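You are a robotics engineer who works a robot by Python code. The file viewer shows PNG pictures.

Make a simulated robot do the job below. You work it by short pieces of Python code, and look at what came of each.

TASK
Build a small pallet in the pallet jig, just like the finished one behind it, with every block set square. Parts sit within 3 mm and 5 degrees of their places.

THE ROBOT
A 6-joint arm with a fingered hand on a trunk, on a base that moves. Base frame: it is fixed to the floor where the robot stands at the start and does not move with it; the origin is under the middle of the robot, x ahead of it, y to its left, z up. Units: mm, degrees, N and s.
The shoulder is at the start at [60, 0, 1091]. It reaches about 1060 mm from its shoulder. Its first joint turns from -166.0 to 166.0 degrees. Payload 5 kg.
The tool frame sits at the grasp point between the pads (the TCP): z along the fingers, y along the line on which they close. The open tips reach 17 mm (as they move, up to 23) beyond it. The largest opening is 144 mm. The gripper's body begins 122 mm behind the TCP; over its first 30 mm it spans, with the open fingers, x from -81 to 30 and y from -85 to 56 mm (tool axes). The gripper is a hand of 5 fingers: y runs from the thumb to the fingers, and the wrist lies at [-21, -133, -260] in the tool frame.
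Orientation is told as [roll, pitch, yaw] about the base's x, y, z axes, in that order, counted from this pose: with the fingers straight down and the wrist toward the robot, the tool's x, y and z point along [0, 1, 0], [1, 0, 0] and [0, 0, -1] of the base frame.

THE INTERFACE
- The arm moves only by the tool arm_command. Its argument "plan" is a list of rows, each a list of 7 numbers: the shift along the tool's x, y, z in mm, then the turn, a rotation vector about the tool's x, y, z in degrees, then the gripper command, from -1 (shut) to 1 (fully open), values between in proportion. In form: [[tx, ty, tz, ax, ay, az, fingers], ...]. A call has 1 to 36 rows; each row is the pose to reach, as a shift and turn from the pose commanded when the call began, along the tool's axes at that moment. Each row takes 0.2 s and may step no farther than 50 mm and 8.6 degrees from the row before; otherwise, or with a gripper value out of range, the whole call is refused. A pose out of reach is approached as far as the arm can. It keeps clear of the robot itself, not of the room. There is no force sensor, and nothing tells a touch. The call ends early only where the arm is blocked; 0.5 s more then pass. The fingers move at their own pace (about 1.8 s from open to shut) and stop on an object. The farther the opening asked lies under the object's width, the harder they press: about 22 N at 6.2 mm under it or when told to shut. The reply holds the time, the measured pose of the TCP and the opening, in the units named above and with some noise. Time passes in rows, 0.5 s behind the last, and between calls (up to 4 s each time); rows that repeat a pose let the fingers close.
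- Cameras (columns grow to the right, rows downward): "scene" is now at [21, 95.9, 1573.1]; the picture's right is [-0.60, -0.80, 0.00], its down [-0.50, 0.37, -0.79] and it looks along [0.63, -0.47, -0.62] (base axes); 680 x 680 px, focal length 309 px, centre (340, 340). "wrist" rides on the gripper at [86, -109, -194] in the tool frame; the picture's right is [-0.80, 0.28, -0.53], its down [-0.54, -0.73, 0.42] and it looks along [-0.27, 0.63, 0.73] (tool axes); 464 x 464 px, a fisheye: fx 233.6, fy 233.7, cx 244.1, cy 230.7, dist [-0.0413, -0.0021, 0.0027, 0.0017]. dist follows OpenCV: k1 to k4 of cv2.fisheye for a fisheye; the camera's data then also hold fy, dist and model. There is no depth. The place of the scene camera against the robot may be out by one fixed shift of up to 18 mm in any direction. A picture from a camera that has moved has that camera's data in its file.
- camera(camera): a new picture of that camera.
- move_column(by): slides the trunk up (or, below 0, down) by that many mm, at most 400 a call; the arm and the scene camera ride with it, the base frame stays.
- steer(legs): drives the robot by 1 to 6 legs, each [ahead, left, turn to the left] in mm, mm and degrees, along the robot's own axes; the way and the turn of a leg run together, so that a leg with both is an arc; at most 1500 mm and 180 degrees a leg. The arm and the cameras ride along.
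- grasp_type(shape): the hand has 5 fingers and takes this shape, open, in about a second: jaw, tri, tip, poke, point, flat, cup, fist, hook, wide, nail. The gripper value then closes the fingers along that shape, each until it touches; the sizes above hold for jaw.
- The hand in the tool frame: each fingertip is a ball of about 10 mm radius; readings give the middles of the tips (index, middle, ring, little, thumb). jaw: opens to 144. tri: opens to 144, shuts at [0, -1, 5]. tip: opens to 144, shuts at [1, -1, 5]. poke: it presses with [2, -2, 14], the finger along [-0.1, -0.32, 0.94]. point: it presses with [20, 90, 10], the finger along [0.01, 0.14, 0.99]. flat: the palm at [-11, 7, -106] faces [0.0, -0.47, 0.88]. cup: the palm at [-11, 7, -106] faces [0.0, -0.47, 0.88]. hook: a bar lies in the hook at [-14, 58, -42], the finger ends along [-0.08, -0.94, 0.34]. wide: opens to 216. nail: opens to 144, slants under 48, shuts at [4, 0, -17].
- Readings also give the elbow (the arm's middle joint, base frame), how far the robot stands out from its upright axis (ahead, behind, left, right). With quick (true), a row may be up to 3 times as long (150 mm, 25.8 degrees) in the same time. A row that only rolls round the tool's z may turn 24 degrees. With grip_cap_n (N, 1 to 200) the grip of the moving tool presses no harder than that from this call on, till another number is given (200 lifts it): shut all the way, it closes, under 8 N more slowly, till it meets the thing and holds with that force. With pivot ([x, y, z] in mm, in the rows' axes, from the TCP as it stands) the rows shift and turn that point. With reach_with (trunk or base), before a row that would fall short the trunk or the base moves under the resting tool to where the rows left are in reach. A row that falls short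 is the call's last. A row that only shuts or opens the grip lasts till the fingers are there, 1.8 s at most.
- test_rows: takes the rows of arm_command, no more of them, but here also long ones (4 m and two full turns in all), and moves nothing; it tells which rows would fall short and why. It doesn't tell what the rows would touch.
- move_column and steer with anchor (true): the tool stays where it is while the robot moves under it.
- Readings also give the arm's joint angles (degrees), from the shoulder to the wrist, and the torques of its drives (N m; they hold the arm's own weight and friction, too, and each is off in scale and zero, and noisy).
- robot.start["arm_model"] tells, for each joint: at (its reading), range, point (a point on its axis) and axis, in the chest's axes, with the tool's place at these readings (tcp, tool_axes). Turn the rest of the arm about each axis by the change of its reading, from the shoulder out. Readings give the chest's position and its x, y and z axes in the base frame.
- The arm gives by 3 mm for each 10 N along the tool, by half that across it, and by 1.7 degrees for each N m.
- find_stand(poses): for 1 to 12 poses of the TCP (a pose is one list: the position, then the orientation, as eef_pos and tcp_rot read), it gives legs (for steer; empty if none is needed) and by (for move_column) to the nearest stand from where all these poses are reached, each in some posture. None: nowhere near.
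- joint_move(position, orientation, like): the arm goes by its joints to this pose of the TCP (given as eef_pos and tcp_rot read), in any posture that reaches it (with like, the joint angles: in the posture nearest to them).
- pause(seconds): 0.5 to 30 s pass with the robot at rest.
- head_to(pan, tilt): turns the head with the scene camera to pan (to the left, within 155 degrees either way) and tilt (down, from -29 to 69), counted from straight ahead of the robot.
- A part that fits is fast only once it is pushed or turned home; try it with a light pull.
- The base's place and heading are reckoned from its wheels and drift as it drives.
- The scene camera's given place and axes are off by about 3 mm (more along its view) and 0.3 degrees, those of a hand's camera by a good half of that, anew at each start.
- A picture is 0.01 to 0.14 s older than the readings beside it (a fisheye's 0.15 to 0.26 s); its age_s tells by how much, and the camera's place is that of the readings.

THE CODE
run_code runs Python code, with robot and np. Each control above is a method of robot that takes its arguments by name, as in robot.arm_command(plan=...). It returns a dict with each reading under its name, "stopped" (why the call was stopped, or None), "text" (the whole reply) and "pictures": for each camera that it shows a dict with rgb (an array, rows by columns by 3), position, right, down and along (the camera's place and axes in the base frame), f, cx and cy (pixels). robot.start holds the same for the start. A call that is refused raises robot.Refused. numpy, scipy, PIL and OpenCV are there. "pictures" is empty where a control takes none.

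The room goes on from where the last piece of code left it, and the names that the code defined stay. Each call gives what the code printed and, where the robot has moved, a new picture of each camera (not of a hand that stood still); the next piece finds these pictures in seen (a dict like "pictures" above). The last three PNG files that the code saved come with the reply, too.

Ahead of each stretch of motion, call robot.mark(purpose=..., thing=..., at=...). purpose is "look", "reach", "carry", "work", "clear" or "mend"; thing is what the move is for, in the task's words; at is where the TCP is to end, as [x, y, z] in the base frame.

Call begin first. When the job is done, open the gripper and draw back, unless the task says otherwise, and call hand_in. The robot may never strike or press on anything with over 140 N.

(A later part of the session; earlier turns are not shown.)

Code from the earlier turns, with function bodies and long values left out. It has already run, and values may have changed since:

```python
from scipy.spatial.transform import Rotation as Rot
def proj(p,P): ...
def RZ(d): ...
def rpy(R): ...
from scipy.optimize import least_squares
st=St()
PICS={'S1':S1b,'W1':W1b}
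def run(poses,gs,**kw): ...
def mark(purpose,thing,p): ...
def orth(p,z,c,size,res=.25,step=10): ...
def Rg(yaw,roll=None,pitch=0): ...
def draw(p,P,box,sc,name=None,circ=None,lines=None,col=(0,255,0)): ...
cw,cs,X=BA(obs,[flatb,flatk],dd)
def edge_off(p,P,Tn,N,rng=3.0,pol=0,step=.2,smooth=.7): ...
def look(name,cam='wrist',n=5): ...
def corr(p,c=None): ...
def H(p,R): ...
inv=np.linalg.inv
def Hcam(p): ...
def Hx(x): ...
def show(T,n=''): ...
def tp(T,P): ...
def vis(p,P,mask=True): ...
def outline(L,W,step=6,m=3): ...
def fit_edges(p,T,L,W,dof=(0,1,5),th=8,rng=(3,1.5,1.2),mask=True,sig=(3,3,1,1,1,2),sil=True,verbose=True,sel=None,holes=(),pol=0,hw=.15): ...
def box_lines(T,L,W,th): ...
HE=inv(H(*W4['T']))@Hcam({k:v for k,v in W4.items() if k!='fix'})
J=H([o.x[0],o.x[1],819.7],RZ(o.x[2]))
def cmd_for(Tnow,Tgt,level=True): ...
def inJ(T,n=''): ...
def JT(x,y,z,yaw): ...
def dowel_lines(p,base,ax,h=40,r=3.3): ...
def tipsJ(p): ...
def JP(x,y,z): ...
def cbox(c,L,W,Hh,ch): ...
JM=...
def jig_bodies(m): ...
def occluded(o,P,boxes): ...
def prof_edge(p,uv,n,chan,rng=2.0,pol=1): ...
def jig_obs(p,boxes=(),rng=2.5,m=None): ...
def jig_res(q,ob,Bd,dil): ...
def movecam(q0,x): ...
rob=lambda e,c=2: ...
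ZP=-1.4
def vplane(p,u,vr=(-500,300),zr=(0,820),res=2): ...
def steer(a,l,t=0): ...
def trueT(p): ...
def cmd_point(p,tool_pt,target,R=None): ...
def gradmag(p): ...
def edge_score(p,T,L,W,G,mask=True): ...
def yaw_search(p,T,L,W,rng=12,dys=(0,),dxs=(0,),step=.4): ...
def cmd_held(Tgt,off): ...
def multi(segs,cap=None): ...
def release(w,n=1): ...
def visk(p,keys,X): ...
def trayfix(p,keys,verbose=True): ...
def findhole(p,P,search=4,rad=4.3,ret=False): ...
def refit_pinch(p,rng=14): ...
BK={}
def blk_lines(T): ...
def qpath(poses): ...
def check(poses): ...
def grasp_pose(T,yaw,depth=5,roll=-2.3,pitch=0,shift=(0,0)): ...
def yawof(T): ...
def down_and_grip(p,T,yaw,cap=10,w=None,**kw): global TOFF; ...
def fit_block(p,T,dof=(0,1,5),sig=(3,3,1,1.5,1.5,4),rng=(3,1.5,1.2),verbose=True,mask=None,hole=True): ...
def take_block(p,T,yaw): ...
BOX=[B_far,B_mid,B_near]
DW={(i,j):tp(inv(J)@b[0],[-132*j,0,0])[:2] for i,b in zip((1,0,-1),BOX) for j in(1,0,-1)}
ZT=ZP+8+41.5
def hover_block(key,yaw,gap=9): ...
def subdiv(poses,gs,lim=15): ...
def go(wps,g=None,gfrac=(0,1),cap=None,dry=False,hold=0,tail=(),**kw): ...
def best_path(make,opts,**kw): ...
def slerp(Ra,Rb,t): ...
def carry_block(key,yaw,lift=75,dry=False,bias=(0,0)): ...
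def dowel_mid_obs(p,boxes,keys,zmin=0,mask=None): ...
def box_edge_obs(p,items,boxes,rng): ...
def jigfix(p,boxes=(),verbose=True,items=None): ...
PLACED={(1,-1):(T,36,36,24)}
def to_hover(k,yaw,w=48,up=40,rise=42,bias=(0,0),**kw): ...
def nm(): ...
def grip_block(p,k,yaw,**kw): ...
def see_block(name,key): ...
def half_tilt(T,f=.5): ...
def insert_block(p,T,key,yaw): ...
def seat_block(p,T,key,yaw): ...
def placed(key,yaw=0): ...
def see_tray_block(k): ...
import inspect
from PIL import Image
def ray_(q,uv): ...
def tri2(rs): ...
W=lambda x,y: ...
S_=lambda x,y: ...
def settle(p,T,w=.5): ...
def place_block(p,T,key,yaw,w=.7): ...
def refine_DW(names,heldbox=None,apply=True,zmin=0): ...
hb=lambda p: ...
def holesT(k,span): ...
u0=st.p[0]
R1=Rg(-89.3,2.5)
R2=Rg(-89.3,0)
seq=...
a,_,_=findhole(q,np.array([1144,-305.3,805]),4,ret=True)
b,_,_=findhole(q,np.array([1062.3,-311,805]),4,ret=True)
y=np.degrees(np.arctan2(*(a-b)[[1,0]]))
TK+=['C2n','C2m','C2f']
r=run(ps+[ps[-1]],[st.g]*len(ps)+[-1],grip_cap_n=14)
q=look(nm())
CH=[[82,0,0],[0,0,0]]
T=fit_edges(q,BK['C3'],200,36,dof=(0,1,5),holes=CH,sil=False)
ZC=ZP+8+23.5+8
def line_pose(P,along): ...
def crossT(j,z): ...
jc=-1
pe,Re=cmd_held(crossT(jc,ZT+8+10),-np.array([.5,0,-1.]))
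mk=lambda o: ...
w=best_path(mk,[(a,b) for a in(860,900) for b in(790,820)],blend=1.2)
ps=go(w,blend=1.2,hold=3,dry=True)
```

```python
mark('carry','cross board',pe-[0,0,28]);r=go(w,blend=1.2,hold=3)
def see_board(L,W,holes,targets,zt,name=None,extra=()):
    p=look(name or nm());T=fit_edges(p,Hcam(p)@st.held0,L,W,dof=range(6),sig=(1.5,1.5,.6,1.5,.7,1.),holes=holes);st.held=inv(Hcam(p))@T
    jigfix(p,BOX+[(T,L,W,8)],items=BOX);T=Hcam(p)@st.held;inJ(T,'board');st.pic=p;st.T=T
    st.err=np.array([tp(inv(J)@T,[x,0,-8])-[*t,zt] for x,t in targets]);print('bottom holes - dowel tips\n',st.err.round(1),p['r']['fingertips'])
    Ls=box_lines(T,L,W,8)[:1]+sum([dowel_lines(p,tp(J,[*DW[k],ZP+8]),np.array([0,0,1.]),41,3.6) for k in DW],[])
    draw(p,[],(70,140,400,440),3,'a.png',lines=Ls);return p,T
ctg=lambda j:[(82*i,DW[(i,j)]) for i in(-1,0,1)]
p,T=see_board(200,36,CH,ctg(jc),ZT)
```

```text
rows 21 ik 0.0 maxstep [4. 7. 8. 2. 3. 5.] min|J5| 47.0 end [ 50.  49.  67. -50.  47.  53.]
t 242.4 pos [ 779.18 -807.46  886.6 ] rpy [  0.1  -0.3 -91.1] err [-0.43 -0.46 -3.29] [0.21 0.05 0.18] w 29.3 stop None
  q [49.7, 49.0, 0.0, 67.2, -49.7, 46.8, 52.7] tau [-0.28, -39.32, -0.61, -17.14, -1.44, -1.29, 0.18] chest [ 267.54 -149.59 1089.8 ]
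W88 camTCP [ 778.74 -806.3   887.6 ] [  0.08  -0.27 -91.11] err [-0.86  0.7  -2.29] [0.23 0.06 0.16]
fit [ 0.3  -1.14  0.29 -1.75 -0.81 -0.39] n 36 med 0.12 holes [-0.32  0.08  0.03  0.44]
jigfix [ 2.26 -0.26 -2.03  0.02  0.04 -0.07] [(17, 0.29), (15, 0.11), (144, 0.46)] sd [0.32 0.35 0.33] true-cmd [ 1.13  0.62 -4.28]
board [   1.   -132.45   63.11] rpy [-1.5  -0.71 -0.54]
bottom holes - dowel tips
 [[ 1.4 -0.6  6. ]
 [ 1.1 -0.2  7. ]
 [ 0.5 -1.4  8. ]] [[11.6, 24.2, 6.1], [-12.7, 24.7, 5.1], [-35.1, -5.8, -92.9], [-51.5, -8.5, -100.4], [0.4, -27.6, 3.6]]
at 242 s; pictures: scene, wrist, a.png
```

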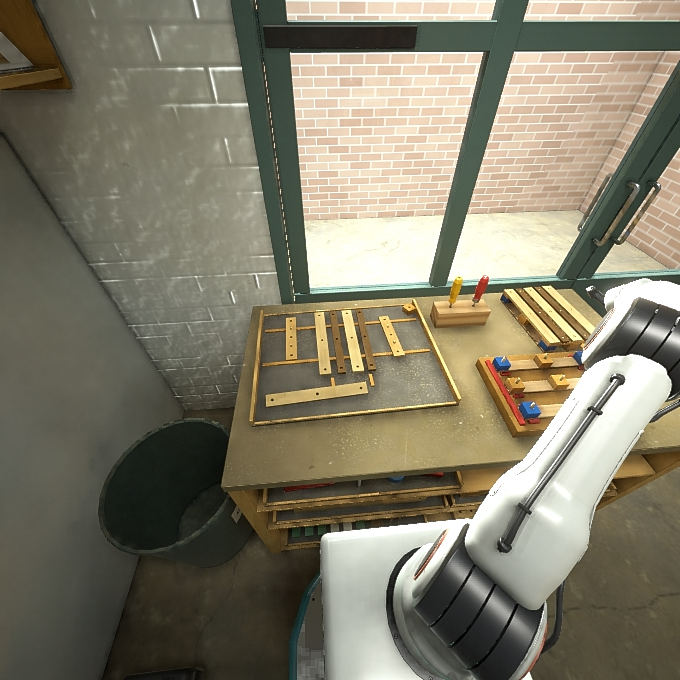

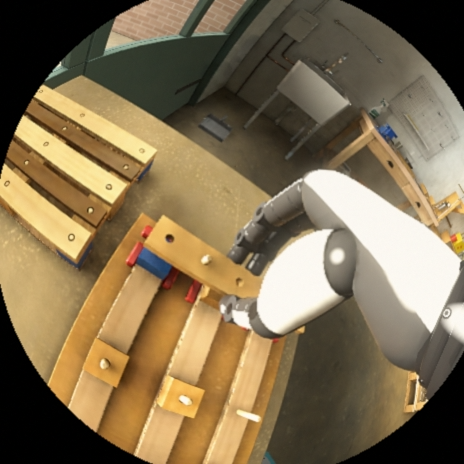

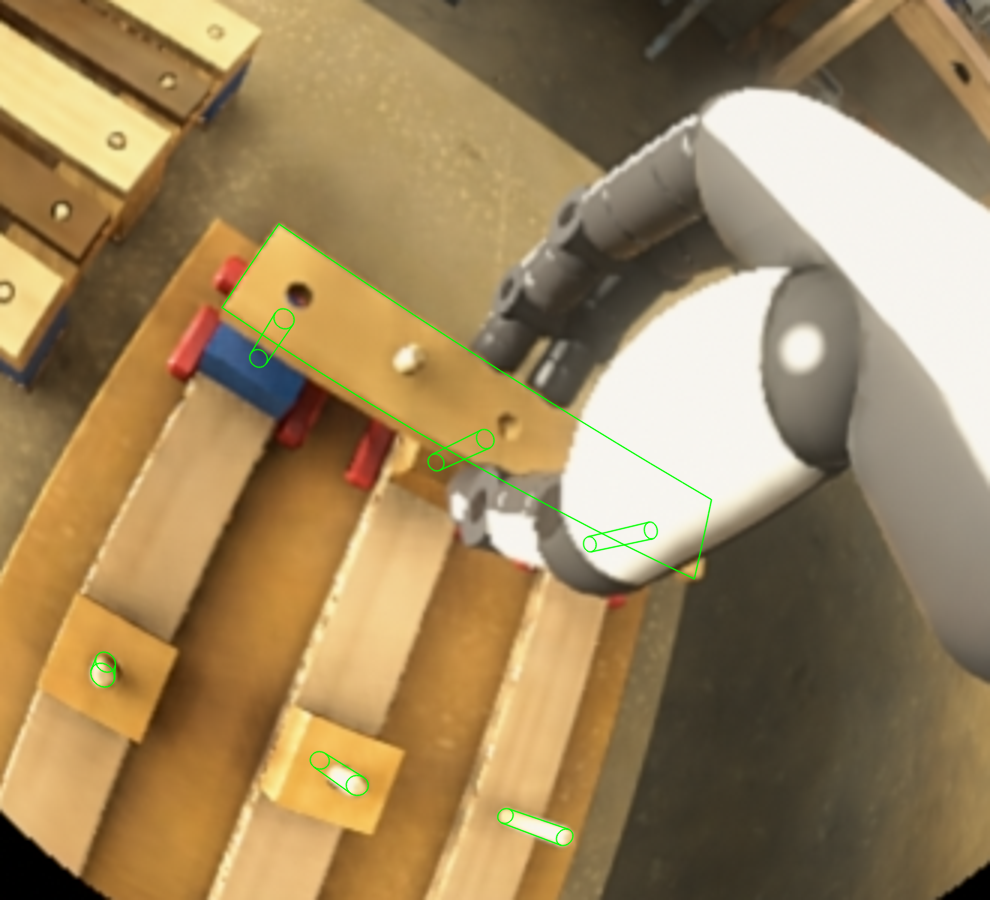

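```python
def dense(T,L,W,z=0): 
    P=np.array([[L/2,W/2],[-L/2,W/2],[-L/2,-W/2],[L/2,-W/2],[L/2,W/2]]);return tp(T,np.concatenate([np.c_[np.linspace(a,b,20),np.full(20,z)] for a,b in zip(P[:-1],P[1:])]))
def circ(T,x,y,z,r): t=np.linspace(0,2*np.pi,30);return tp(T,np.c_[x+r*np.cos(t),y+r*np.sin(t),np.full(30,z)])
def over(p,T,L,W,hx):
    Ls=[dense(T,L,W),dense(T,L,W,-8)]+[circ(T,x,0,0,4.5) for x in hx]+[dense(b[0],b[1],b[2]) for b in BOX]
    return Ls+[circ(J,*DW[k],ZT,2.6) for k in DW]
Ls=over(p,T,200,36,(0,82))
draw(p,[],(115,200,265,320),7,'a.png',lines=Ls);draw(p,[],(60,310,290,450),5,'b.png',lines=Ls);draw(p,[],(115,200,265,320),7,'c.png');
```

```text
at 242 s; pictures: a.png, b.png, c.png
```

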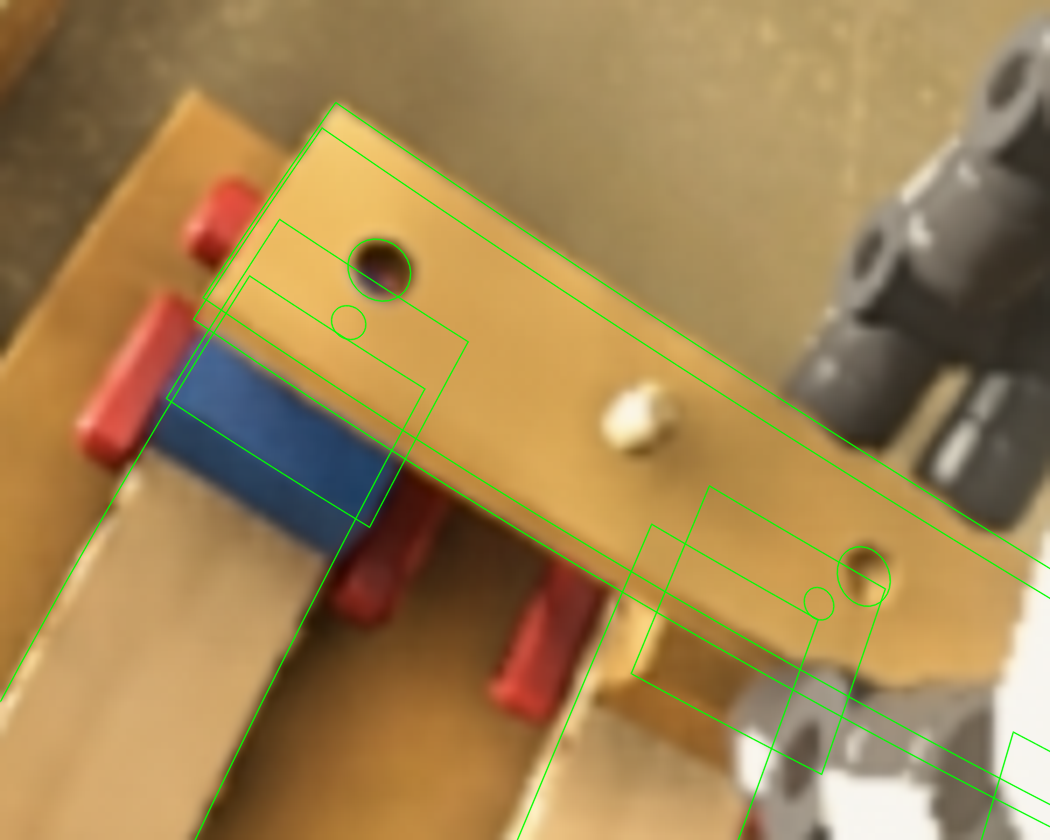

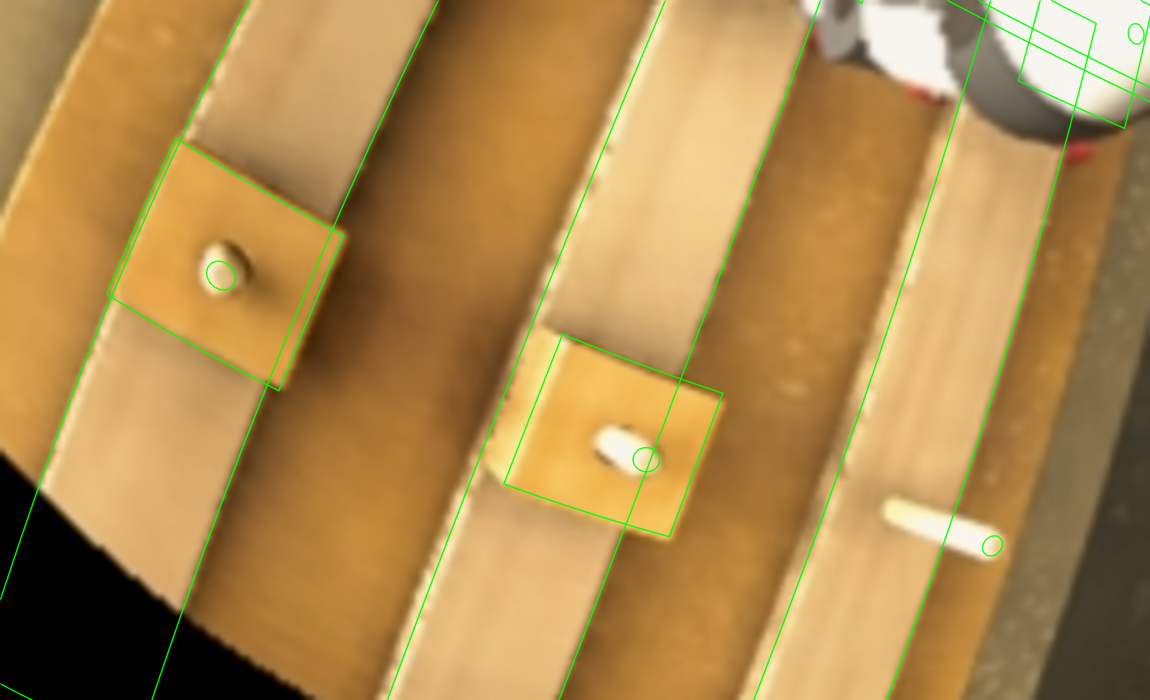

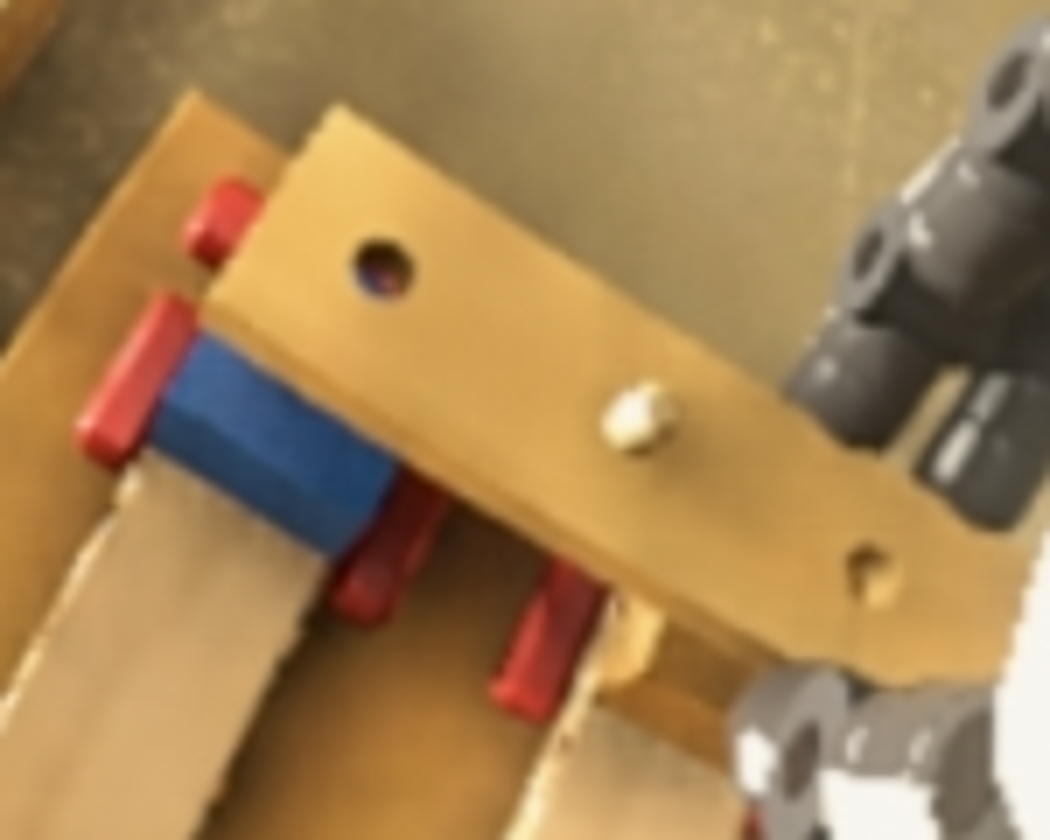

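```python
GEO=dict(R=3.75,rt=2.4,ch=2.0,zt=ZT,bh=23.5)
def mk_obs(p,P,Tn,N,rg,mmin=3,pol=0):
    q=corr(p);o,m=edge_off(p,P,Tn,N,rg,pol=pol,smooth=.55);t=proj(q,P+Tn)-proj(q,P-Tn);n=np.c_[-t[:,1],t[:,0]];n/=np.linalg.norm(n,axis=1)[:,None]
    n*=np.sign(((proj(q,P+N)-proj(q,P))*n).sum(1))[:,None];g=(m>mmin)&(np.abs(o)<rg-.15)
    return g,proj(q,P+o[:,None]*N),n
def grow(boxes,m,skip=None,zmin=-1e9):
    return [(A@H([0,0,m*.5],np.eye(3)),l+2*m,w+2*m,h+m*.5) for A,l,w,h in boxes if A is not skip and A[2,3]>zmin]
def box_obs(p,b,boxes,rg,bottom=True,step=None):
    """silhouette edges of a box: top edges of the sides turned away, bottom edges of those turned to the camera"""
    T,L,W,th=b;q=corr(p);P0,N0=outline(L,W,step or(10 if L>50 else 7));fr=((tp(inv(T),q['position'])-P0)*N0).sum(1)>0
    P0=P0.copy();P0[fr,2]=-th;k=np.ones(len(P0),bool) if bottom else ~fr
    P=tp(T,P0);Tn=np.cross(N0@T[:3,:3].T,T[:3,2]);N=np.cross(Tn,P-q['position']);N/=np.linalg.norm(N,axis=1)[:,None];N*=np.sign((N*(N0@T[:3,:3].T)).sum(1))[:,None]
    k&=vis(p,P+3*N)&vis(p,P-3*N)&~occluded(q['position'],P,grow(boxes,3,T,T[2,3]+3))
    if not k.any():return None
    g,uv,n=mk_obs(p,P[k],Tn[k],N[k],rg);return dict(P=P0[k][g],uv=uv[g],n=n[g],fr=fr[k][g])
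def dowel_obs(p,T,hvis,boxes,rg):
    """T: frame at the dowel's tip, z along it. Silhouette of its end and of its sides; P holds unit radial, ring, depth"""
    q=corr(p);a=np.linspace(0,2*np.pi,48,endpoint=False);U=np.c_[np.cos(a),np.sin(a),0*a]
    V=np.r_[U*GEO['rt'],U*GEO['R']-[0,0,GEO['ch']],U*GEO['R']-[0,0,hvis]];Wd=tp(T,V);d=T[:3,3]-q['position'];d/=np.linalg.norm(d)
    e1=T[:3,2]-d*(d@T[:3,2]);s=np.linalg.norm(e1);e1/=s;e2=np.cross(d,e1);out=[]
    for b in np.radians([-80,-55,-30,0,30,55,80]):
        N=np.cos(b)*e1+np.sin(b)*e2;i=np.argmax((Wd-T[:3,3])@N)
        if i<96:out.append((np.r_[U[i%48,:2],i//48,0],Wd[i],N))
    for sg in(1,-1):
        i=np.argmax(U@T[:3,:3].T@(sg*e2))
        for z in np.arange(GEO['ch']+1.5,hvis-1.5,max(3,2.5/s)): out.append((np.r_[U[i,:2],2,z],tp(T,U[i]*GEO['R']-[0,0,z]),sg*e2))
    if not out:return None
    C=np.array([o[0] for o in out]);P=np.array([o[1] for o in out]);N=np.array([o[2] for o in out]);Tn=np.cross(N,d)*.5
    k=vis(p,P+2.5*N)&vis(p,P-2.5*N)&~occluded(q['position'],P,grow(boxes,2.5,None,T[2,3]+1))
    if k.sum()<3:return None
    g,uv,n=mk_obs(p,P[k],Tn[k],N[k],rg);return dict(C=C[k][g],uv=uv[g],n=n[g])
def dowel_P(C,g=None):
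    g=g or GEO;r=np.where(C[:,2]==0,g['rt'],g['R']);return np.c_[C[:,:2]*r[:,None],-np.where(C[:,2]==1,g['ch'],C[:,3])]
def res(q,P,o): return ((o['uv']-proj(q,P))*o['n']).sum(1)
BLK={k:i for k in PLACED for i,b in enumerate(BOX) if b is PLACED[k]};ROW={int(round(tp(inv(J),BOX[i][0][:3,3])[0]/82)):i for i in range(3)};print(BLK,ROW)
def present(n):
    i=int(n[1:]);order=[((0,-1),65),((0,0),71),((0,1),80)];return [k for k in BLK if all(not(k==a and i<b) for a,b in order)]
HELD={n:(Hcam(PICS[n])@inv(HE)@H([0,.7,-2.2],Rot.from_euler('xyz',[180,-2.4,88],degrees=True).as_matrix()),36,36,24) for n in['W61','W62','W63','W64','W67','W68','W69','W70','W73','W74','W75','W78','W79']}
HELD['W88']=(T,200,36,8)
def gather(n,rg=1.6):
    p=PICS[n];ks=present(n);bx=BOX[:3]+[BOX[BLK[k]] for k in ks]+[HELD[n]]
    return dict(p=p,q0=corr({k:v for k,v in p.items() if k!='fix'}),g=jig_obs(p,bx,rg),b={i:box_obs(p,BOX[ROW[i]],bx,rg) for i in ROW},k={k:box_obs(p,BOX[BLK[k]],bx,rg,False) for k in ks},
        d={k:dowel_obs(p,JT(*DW[k],GEO['zt'],0),17 if (k in ks or np.linalg.norm(tp(inv(J),HELD[n][0][:3,3])[:2]-DW[k])<20) else 38,bx,rg) for k in DW if np.linalg.norm(tp(inv(J),HELD[n][0][:3,3])[:2]-DW[k])>20})
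from scipy.sparse import lil_matrix
def bundle(names,rg=1.6):
    D=[gather(n,rg) for n in names];Bd=jig_bodies(JM);KB=list(BLK);n0=9+3*len(KB)+8
    def unpack(x):
        Ts={i:JT(82*i,0,0,0)@H([*x[3*i+3:3*i+5],0],RZ(np.degrees(x[3*i+5]/132)))@inv(JT(82*i,0,0,0)) for i in ROW};G=x[n0-8:n0]
        Tk={k:BOX[BLK[k]][0]@H([*x[9+3*j:11+3*j],G[4]],RZ(x[11+3*j])) for j,k in enumerate(KB)}
        return Ts,Tk,dict(GEO,rt=GEO['rt']+G[0],zt=GEO['zt']+G[1]),G
    def f(x,det=False):
        Ts,Tk,g,G=unpack(x);R=[];dd={}
        for j,d in enumerate(D):
            c=x[n0+6*j:n0+6*j+6];q=movecam(d['q0'],c);r=dict(g=[jig_res(q,d['g'],Bd,JM['dil'])])
            r['b']=[res(q,tp(Ts[i]@BOX[ROW[i]][0],o['P']),o)-np.where(o['fr'],G[5],G[2]) for i,o in d['b'].items() if o and len(o['P'])]
            r['k']=[res(q,tp(Tk[k],o['P']),o)-G[6] for k,o in d['k'].items() if o and len(o['P'])]
            r['d']=[res(q,tp(Ts[k[0]]@JT(*DW[k],g['zt'],0),dowel_P(o['C'],g)),o)-G[3] for k,o in d['d'].items() if o and len(o['C'])]
            r={a:np.concatenate(b) if b else np.zeros(0) for a,b in r.items()};dd[names[j]]=r
            R+=[rob(r['g']/.35),rob(r['b']/.6),rob(r['k']/.4),rob(r['d']/.35),(c[:3]-[0,.5,-1.3])/2,(c[3:]-[0,0,-.03])/.08]
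        if det:return dd
        return np.concatenate(R+[x[:9]/1,x[9:n0-8]/np.tile([.8,.8,3],len(KB)),G/.8])
    o=least_squares(f,np.r_[np.zeros(n0),np.concatenate([d['p']['fix'] for d in D])],max_nfev=12);x=o.x;Ts,Tk,g,G=unpack(x)
    print('boards',x[:9].round(2),'G rt,zt,dil_b,dil_d,bh,dil_fr,dil_k',G.round(2))
    for j,(n,r) in enumerate(f(x,True).items()):print(n,x[n0+6*j:n0+6*j+6],{a:(len(b),round(float(np.median(np.abs(b))),2)) for a,b in r.items() if len(b)});D[j]['p']['fix']=x[n0+6*j:n0+6*j+6].copy()
    for k in DW:DW[k]=tp(inv(J)@Ts[k[0]]@J,[*DW[k],0])[:2]
    for i in ROW:b=BOX[ROW[i]];BOX[ROW[i]]=(Ts[i]@b[0],)+b[1:]
    for k in KB:BOX[BLK[k]]=(Tk[k],36,36,23.5);inJ(Tk[k],k)
    GEO.update(g);GEO.update(dil_b=G[2],dil_d=G[3],dil_fr=G[5],dil_k=G[6]);print(GEO,{k:v.round(2) for k,v in DW.items()})
NB=['W61','W64','W67','W70','W73','W79','W88']
import time;t0=time.time();bundle(NB,2.0);print(time.time()-t0)
```

```text
{(1, -1): 3, (1, 1): 4, (-1, 1): 5, (1, 0): 6, (-1, -1): 7, (0, -1): 8, (0, 0): 9, (0, 1): 10} {1: 0, 0: 1, -1: 2}
boards [ 0.08 -0.43 -0.06  0.27  0.34  0.22 -0.06  0.09  0.  ] G rt,zt,dil_b,dil_d,bh,dil_fr,dil_k [ 0.17  0.44 -0.13  0.13  0.55 -0.51 -0.06  0.  ]
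W61 [-2.14  1.3  -0.94 -0.03 -0.02 -0.03] {'g': (85, 0.17), 'b': (151, 0.32), 'k': (50, 0.16), 'd': (103, 0.33)}
W64 [-1.22  1.1  -1.04  0.06 -0.05  0.01] {'g': (62, 0.21), 'b': (127, 0.24), 'k': (43, 0.15), 'd': (110, 0.31)}
W67 [-1.16  0.52 -1.74 -0.01  0.04 -0.11] {'g': (85, 0.2), 'b': (102, 0.22), 'k': (47, 0.13), 'd': (77, 0.25)}
W70 [-0.48 -0.21 -1.27  0.05 -0.02 -0.07] {'g': (81, 0.13), 'b': (95, 0.28), 'k': (47, 0.16), 'd': (88, 0.22)}
W73 [-0.62  0.71 -1.49  0.07  0.03 -0.02] {'g': (96, 0.2), 'b': (73, 0.26), 'k': (52, 0.21), 'd': (64, 0.23)}
W79 [-0.69  1.83 -1.87  0.02  0.05  0.01] {'g': (80, 0.11), 'b': (68, 0.22), 'k': (33, 0.15), 'd': (56, 0.22)}
W88 [ 1.97 -0.25 -2.15  0.01 -0.02 -0.01] {'g': (16, 0.28), 'b': (91, 0.15), 'k': (39, 0.09), 'd': (45, 0.2)}
(1, -1) [  82.63 -131.45   30.65] rpy [  0.     0.   -91.42]
(1, 1) [ 81.93 132.31  30.65] rpy [ 0.    0.   -0.53]
(-1, 1) [-81.79 131.78  30.65] rpy [ 0.    0.   -1.16]
(1, 0) [81.84 -0.42 30.65] rpy [0.   0.   0.42]
(-1, -1) [ -82.48 -131.92   30.65] rpy [ 0.    0.   -0.75]
(0, -1) [  -0.67 -132.4    30.65] rpy [0.   0.   0.41]
(0, 0) [-0.6   0.4  30.65] rpy [ 0.  0. -1.]
(0, 1) [  0.   131.6   30.65] rpy [0. 0. 0.]
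{'R': 3.75, 'rt': np.float64(2.572467709014049), 'ch': 2.0, 'zt': np.float64(48.5425066243647), 'bh': 23.5, 'dil_b': np.float64(-0.12936887857724166), 'dil_d': np.float64(0.12547384966782718), 'dil_fr': np.float64(-0.5053364934357215), 'dil_k': np.float64(-0.0610535728663438)} {(1, 1): array([ 82.37, 132.06]), (1, 0): array([82.45,  0.06]), (1, -1): array([  82.53, -131.94]), (0, 1): array([ -0.09, 131.84]), (0, 0): array([ 0.2 , -0.16]), (0, -1): array([   0.5 , -132.16]), (-1, 1): array([-81.43, 132.26]), (-1, 0): array([-81.86,   0.26]), (-1, -1): array([ -82.3 , -131.74])}
7.9759509563446045
at 242 s; pictures: none, as the robot has not moved
```

```python
ZT=float(GEO['zt']);ZC=38.6
TOP=[]   # boards laid on the blocks
def jigfix2(p,held=(),verbose=True,prior=(0,.5,-1.4)):
    p['fix']=np.r_[prior,0,0,-.03];q0=corr({k:v for k,v in p.items() if k!='fix'});Bd=jig_bodies(JM);bx=BOX+TOP+list(held)
    def dvis(k):
        P=tp(J,[*DW[k],0]);z=6.6
        for A,l,w,h in BOX+TOP:
            a=tp(inv(A),P)
            if abs(a[0])<l/2 and abs(a[1])<w/2:z=max(z,A[2,3]-J[2,3])
        return min(ZT-z,38)
    for rg in(3.5,2.,1.5):
        g=jig_obs(p,bx,rg);O=[]
        for b in BOX+TOP:
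            blk=b[3]>10;o=box_obs(p,b,bx,rg,bottom=not blk)
            if o and len(o['P']):O.append((tp(b[0],o['P']),o,np.where(o['fr'],GEO['dil_fr'],GEO['dil_b']),np.where(o['fr'],.8,.45),'k' if blk else 'b'))
        for k in DW:
            if dvis(k)>6:
                Td=JT(*DW[k],ZT,0);o=dowel_obs(p,Td,dvis(k)-1,bx,rg)
                if o and len(o['C']):O.append((tp(Td,dowel_P(o['C'])),o,GEO['dil_d'],.35,'d'))
        def f(x):
            q=movecam(q0,x);return np.concatenate([rob(jig_res(q,g,Bd,JM['dil'])/.35)]+[rob((res(q,P,o)-d)/s) for P,o,d,s,_ in O]+[(x[:3]-prior)/2,(x[3:]-[0,0,-.03])/.08])
        s=least_squares(f,p['fix']);p['fix']=s.x
    q=corr(p);st_={t:np.concatenate([res(q,P,o)-d for P,o,d,_,u in O if u==t]+[[]]) for t in'bkd'};st_['g']=jig_res(q,g,Bd,JM['dil'])
    if verbose:print('jigfix',s.x,{t:(len(v),round(float(np.median(np.abs(v))),2)) for t,v in st_.items() if len(v)},'sd',np.sqrt(np.diag(inv(s.jac.T@s.jac)))[:3].round(2),'true-cmd',trueT(p)[:3,3]-p['cmd'][0])
def fit_board(p,T0,L,W,hx,dx=(),dof=range(6),sig=(1.5,1.5,1,2,1,1),rng=(3,1.6,1.3),verbose=True,boxes=()):
    q=corr(p);dof=list(dof);x=np.zeros(len(dof)+2);rh=4.5
    def Tx(x): y=np.zeros(6);y[dof]=x[:len(dof)];return T0@Hx(y)
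    for rg in rng:
        T=Tx(x);O=[];o=box_obs(p,(T,L,W,8),boxes,rg,step=5);O.append((o['P'],o,np.where(o['fr'],-.2,-.1),np.where(o['fr'],.5,.35),'s'))
        P0,N0=outline(L,W,5);P=tp(T,P0);N=N0@T[:3,:3].T;ang=((q['position']-P)*N).sum(1)/np.linalg.norm(q['position']-P,axis=1);k=(ang>.3)&vis(p,P+3*N)&vis(p,P-3*N)
        if k.any() and rg<2:
            g,uv,n=mk_obs(p,P[k],np.cross(N[k],T[:3,2]),N[k],rg,2);O.append((P0[k][g],dict(uv=uv[g],n=n[g]),0,.8,'t'))
        a=np.arange(16)*np.pi/8;U=np.c_[np.cos(a),np.sin(a),0*a]
        for h in hx:
            P0=U*rh+[h,0,0];P=tp(T,P0);N=U@T[:3,:3].T
            if vis(p,P+2*N).all():
                g,uv,n=mk_obs(p,P,np.cross(N,T[:3,2])*.5,N,min(rg,1.8),6,pol=-1);O.append((P0[g],dict(uv=uv[g],n=n[g]),None,.4,'h%d'%h))
        for d_ in dx:
            Td=H([d_,0,ZT-ZC],np.eye(3));o=dowel_obs(p,T@Td,8,[],rg)
            if o and len(o['C']):O.append((tp(Td,dowel_P(o['C'])),o,GEO['dil_d'],.7,'d%d'%d_))
        def f(x,det=False):
            T=Tx(x);R={t:res(q,tp(T,P),o)-(x[-1] if d is None else d+(x[-2] if t=='s' else 0)) for P,o,d,s,t in O if len(P)}
            if det:return R
            return np.concatenate([rob(R[t]/s) for P,o,d,s,t in O if len(P)]+[x[:len(dof)]/np.array(sig)[dof],x[-2:]/[.15,.4]])
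        s_=least_squares(f,x);x=s_.x
    if verbose:print('board fit',x,'sd',np.sqrt(np.diag(inv(s_.jac.T@s_.jac)))[:len(dof)].round(2),{t:(len(v),round(float(np.median(np.abs(v))),2)) for t,v in f(x,True).items()})
    return Tx(x)
q=PICS['W87'];T87=fit_board(q,Hcam(q)@st.held0,200,36,(0,82),(41,),sig=(2,2,2,3,2,2));T87=fit_board(q,Hcam(q)@st.held0,200,36,(0,82),(41,),dof=(0,1,5));st.held0=inv(Hcam(q))@T87
p=PICS['W88'];T=fit_board(p,Hcam(p)@st.held0,200,36,(0,82),(41,));st.held=inv(Hcam(p))@T;jigfix2(p,[(T,200,36,8)]);T=Hcam(p)@st.held;inJ(T,'board')
print(np.array([tp(inv(J)@T,[x,0,-8])-[*t,ZT] for x,t in ctg(jc)]).round(1))
Ls=over(p,T,200,36,(0,82))+[circ(T,41,0,ZT-ZC,2.5)]
draw(p,[],(115,200,325,350),5,'a.png',lines=Ls);
```

```text
board fit [ 0.11  0.31  0.96 -1.87  0.33  0.03 -0.01 -0.29] sd [0.1  0.27 0.44 0.77 0.72 0.38] {'s': (37, 0.11), 't': (17, 0.04), 'h0': (16, 0.18), 'h82': (16, 0.08), 'd41': (8, 0.32)}
board fit [-0.05 -0.1   0.08  0.22 -0.24] sd [0.09 0.15 0.13] {'s': (33, 0.11), 't': (17, 0.28), 'h0': (16, 0.28), 'h82': (16, 0.06), 'd41': (9, 0.61)}
board fit [-0.04 -0.97  1.31  0.99 -0.88 -0.26  0.36 -0.2 ] sd [0.1  0.3  0.48 0.68 0.59 0.34] {'s': (41, 0.08), 't': (17, 0.13), 'h0': (11, 0.3), 'h82': (16, 0.13), 'd41': (6, 0.43)}
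jigfix [ 1.93 -0.29 -2.24  0.02 -0.01 -0.01] {'b': (95, 0.14), 'k': (39, 0.1), 'd': (45, 0.2), 'g': (16, 0.24)} sd [0.29 0.31 0.24] true-cmd [ 1.08  0.49 -4.58]
board [   0.57 -132.51   63.83] rpy [ 1.24 -0.82 -0.29]
[[ 1.  -0.2  6.1]
 [ 0.2 -0.2  7.3]
 [ 0.1 -0.8  8.5]]
at 242 s; pictures: a.png
```

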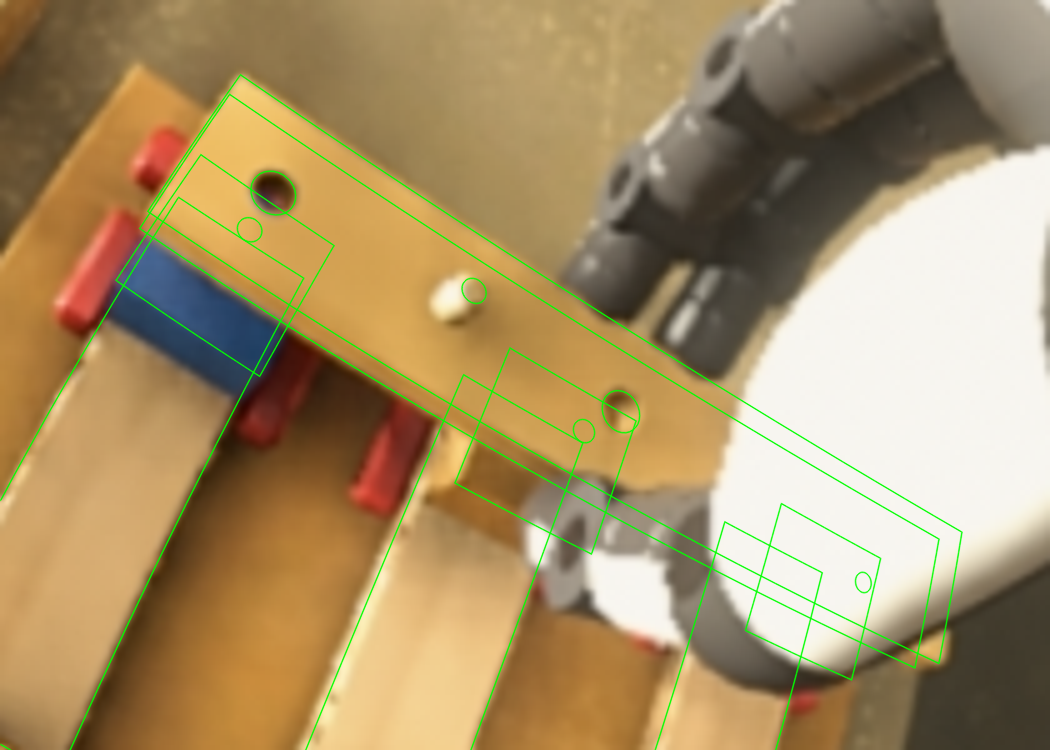

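```python
src=inspect.getsource(fit_board).replace('H([d_,0,ZT-ZC]','H([d_,0,8.]').replace('dowel_obs(p,T@Td,8,','dowel_obs(p,T@Td,7,');exec(src)
def see_board(L,W,hx,dx,targets,zt,name=None,p=None,sig=(1.,1.2,.35,1.2,.8,.8)):
    p=p or look(name or nm());T=fit_board(p,Hcam(p)@st.held0,L,W,hx,dx,sig=sig);st.held=inv(Hcam(p))@T
    jigfix2(p,[(T,L,W,8)]);T=Hcam(p)@st.held;inJ(T,'board');st.pic=p;st.T=T
    st.err=np.array([tp(inv(J)@T,[x,0,-8])-[*t,zt] for x,t in targets]);print('bottom holes - dowel tips',st.err.round(1).tolist(),p['r']['fingertips'])
    draw(p,[],(90,180,340,380),4,'a.png',lines=over(p,T,L,W,hx));return p,T
def part_tilt(T,f=.5):
    Lc=inv(J)@T;y=yawof(Lc);rv=Rot.from_matrix(RZ(-y)@Lc[:3,:3]).as_rotvec();return J@H(Lc[:3,3],RZ(y)@Rot.from_rotvec(rv*[f*.6,f,1]).as_matrix())
p,T=see_board(200,36,(0,82),(41,),ctg(jc),ZT,p=PICS['W88'])
pe,Re=cmd_for(part_tilt(T,.7),crossT(jc,ZT+8+1.5));print(pe-st.p)
go([(pe,Re)],vmax=4,ease=False,hold=3)
p,T=see_board(200,36,(0,82),(41,),ctg(jc),ZT)
```

```text
board fit [-0.07 -1.43  0.41  0.72 -0.97 -0.24  0.39 -0.25] sd [0.09 0.22 0.3  0.62 0.53 0.3 ] {'s': (41, 0.1), 't': (17, 0.11), 'h0': (12, 0.33), 'h82': (16, 0.13), 'd41': (5, 0.54)}
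jigfix [ 1.93 -0.29 -2.24  0.02 -0.01 -0.01] {'b': (95, 0.14), 'k': (39, 0.1), 'd': (45, 0.2), 'g': (16, 0.24)} sd [0.29 0.31 0.24] true-cmd [ 1.08  0.49 -4.58]
board [   0.54 -132.97   62.94] rpy [ 0.97 -0.91 -0.26]
bottom holes - dowel tips [[1.0, -0.7, 5.1], [0.2, -0.7, 6.4], [0.1, -1.3, 7.7]] [[11.6, 24.2, 6.1], [-12.7, 24.7, 5.1], [-35.1, -5.8, -92.9], [-51.5, -8.5, -100.4], [0.4, -27.6, 3.6]]
[-0.2   1.08 -4.9 ]
rows 5 ik 0.0 maxstep [0. 0. 0. 1. 0. 1.] min|J5| 47.0 end [ 49.  49.  68. -52.  47.  54.]
t 243.5 pos [ 778.82 -806.95  881.7 ] rpy [ -0.6  -0.6 -91.2] err [-0.59 -1.02 -3.29] [ 0.32  0.11 -0.11] w 29.3 stop None
  q [49.4, 49.3, 0.0, 67.4, -51.2, 46.8, 53.9] tau [-0.16, -38.3, -0.14, -17.56, -1.38, -1.13, 0.04] chest [ 267.66 -149.65 1089.8 ]
W89 camTCP [ 781.11 -805.81  881.59] [ -0.45  -0.58 -91.16] err [ 1.71  0.12 -3.4 ] [ 0.34 -0.04 -0.06]
board fit [-0.07 -1.63  0.39  0.66 -1.   -0.08  0.39 -0.34] sd [0.09 0.21 0.29 0.62 0.53 0.3 ] {'s': (41, 0.09), 't': (18, 0.09), 'h0': (14, 0.29), 'h82': (16, 0.11), 'd41': (4, 0.46)}
jigfix [ 0.08  1.67 -0.76  0.03  0.01  0.  ] {'b': (94, 0.15), 'k': (39, 0.13), 'd': (45, 0.14), 'g': (15, 0.33)} sd [0.28 0.31 0.24] true-cmd [ 1.77  1.88 -4.21]
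board [   0.96 -130.7    58.4 ] rpy [ 0.62 -0.39 -0.12]
bottom holes - dowel tips [[1.3, 1.3, 1.3], [0.5, 1.5, 1.9], [0.5, 1.1, 2.4]] [[11.6, 24.2, 6.1], [-12.7, 24.7, 5.1], [-35.1, -5.8, -92.9], [-51.5, -8.5, -100.4], [0.4, -27.6, 3.6]]
at 244 s; pictures: scene, wrist, a.png
```

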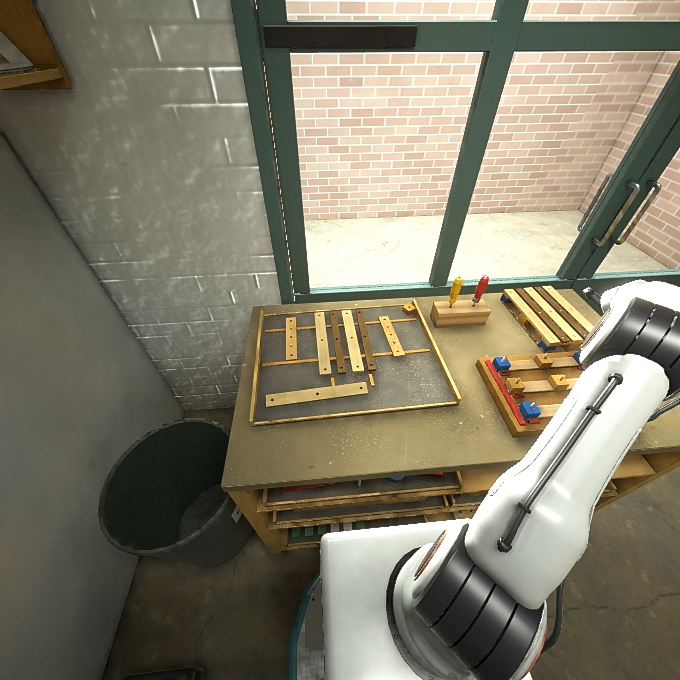

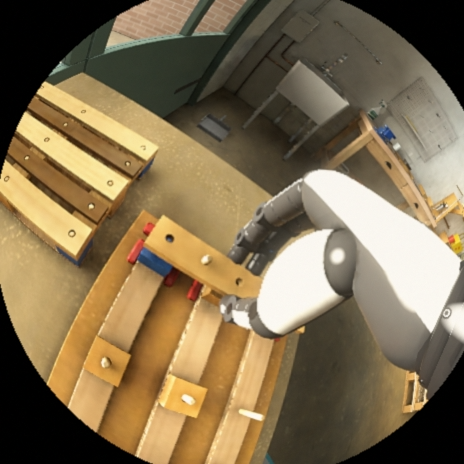

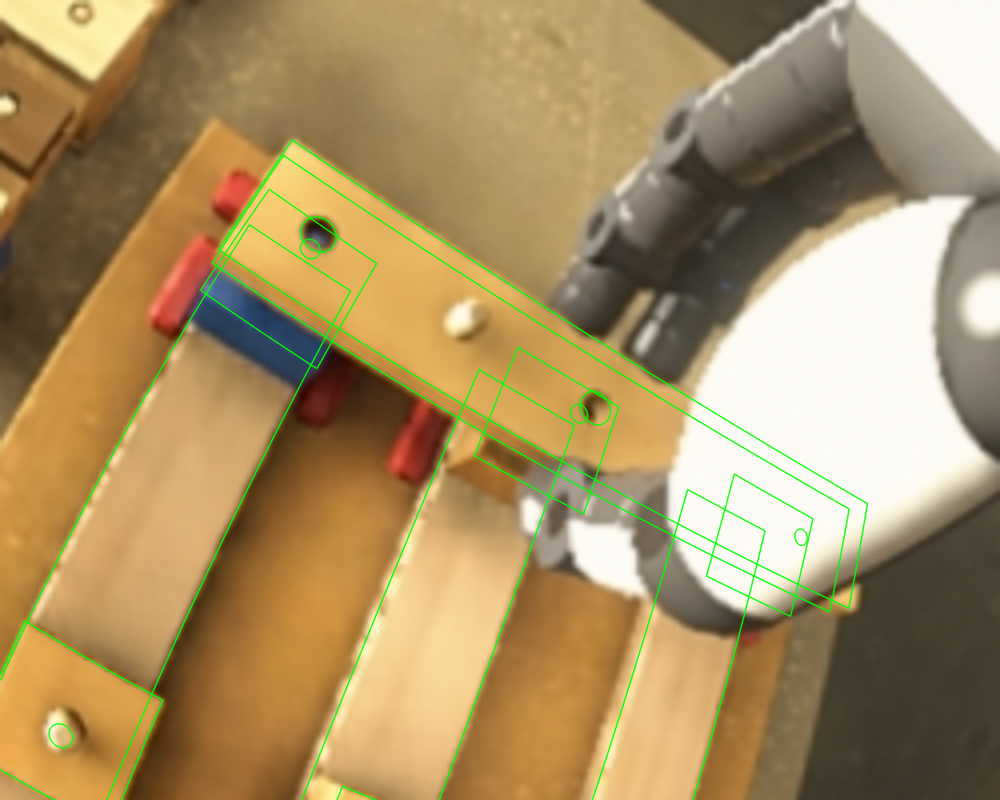

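```python
ims=[]
for n,TT in(('W87',T87),('W89',T)):
    pp=PICS[n];ims.append(np.vstack([draw(pp,[],(285,315,315,345),16,lines=[dense(TT,200,36),dense(TT,200,36,-8)]),draw(pp,[],(150,222,180,252),16,lines=[dense(TT,200,36),circ(TT,82,0,0,4.5),circ(TT,82,0,-8,4.5),circ(J,*DW[(1,-1)],ZT,2.5)])]))
Image.fromarray(np.hstack(ims)).save('a.png')
```

```text
at 244 s; pictures: a.png
```

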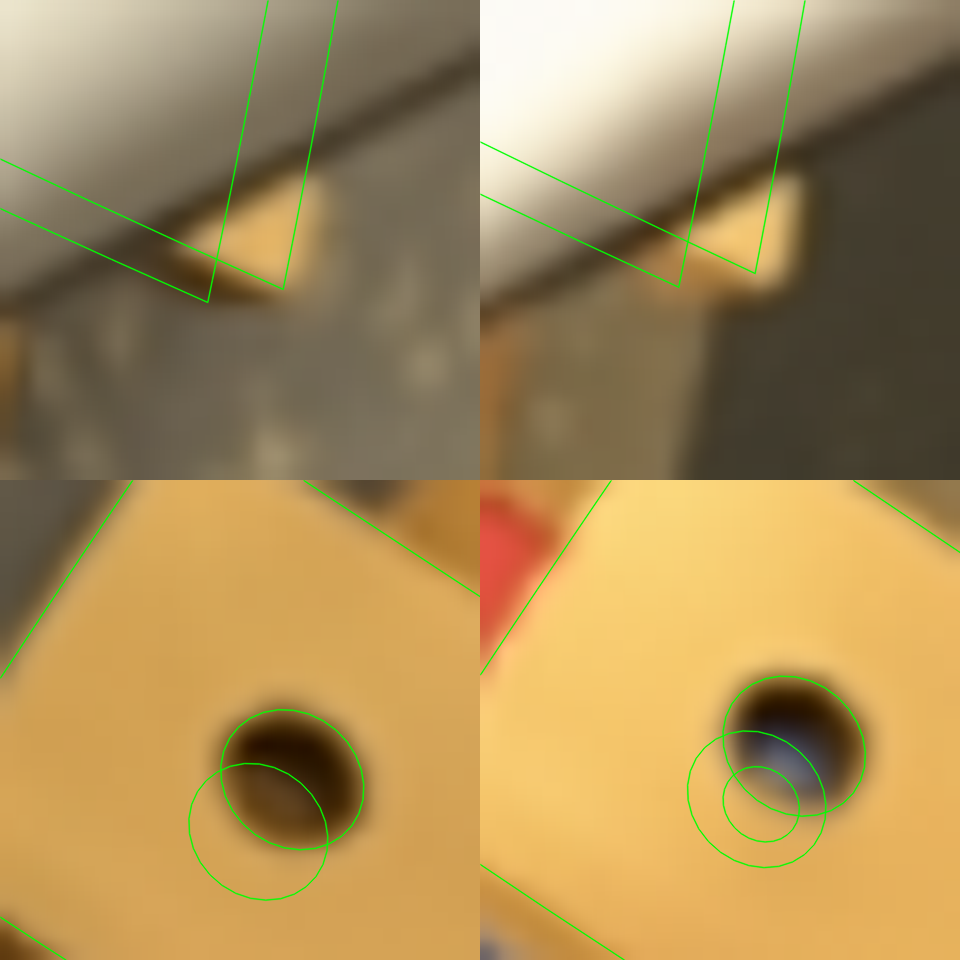

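```python
Tm=part_tilt(T,.2)
ps=[cmd_for(Tm,crossT(jc,ZT+8+z)) for z in(1.6,.3,-1.5,-3.5,-5,-5,-5)]
r=run(ps,[-1]*len(ps));p,T=see_board(200,36,(0,82),(41,),ctg(jc),ZT)
draw(p,[],(140,215,260,305),8,'b.png');
```

```text
t 245.0 pos [ 778.8  -807.58  876.4 ] rpy [ -0.6  -0.5 -91.2] err [ 0.12 -0.43 -1.74] [ 0.49  0.03 -0.17] w 28.5 stop None
  q [49.5, 50.0, 0.0, 67.0, -51.3, 46.5, 54.2] tau [-0.32, -38.51, -0.66, -17.29, -1.41, -1.16, 0.17] chest [ 267.57 -149.68 1089.7 ]
W90 camTCP [ 780.45 -807.33  876.09] [ -0.5   -0.6  -91.23] err [ 1.77 -0.18 -2.04] [ 0.39 -0.07 -0.2 ]
board fit [-0.26 -1.25  0.23 -0.38 -0.22  0.47  0.37 -0.33] sd [0.09 0.2  0.29 0.64 0.53 0.29] {'s': (41, 0.1), 't': (17, 0.12), 'h0': (16, 0.3), 'h82': (16, 0.11), 'd41': (7, 0.78)}
jigfix [ 0.22  1.23 -0.37  0.02 -0.01  0.03] {'b': (92, 0.12), 'k': (39, 0.16), 'd': (45, 0.19), 'g': (14, 0.29)} sd [0.26 0.3  0.23] true-cmd [ 2.07  1.07 -2.46]
board [   0.37 -132.37   53.14] rpy [-0.44  0.43  0.38]
bottom holes - dowel tips [[0.6, -1.2, -2.8], [-0.2, -0.3, -3.4], [-0.2, 0.0, -4.0]] [[11.6, 24.2, 6.1], [-13.3, 23.8, 5.1], [-35.1, -5.8, -92.9], [-51.5, -8.5, -100.4], [-1.2, -28.3, 4.8]]
at 245 s; pictures: scene, wrist, a.png, b.png
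```

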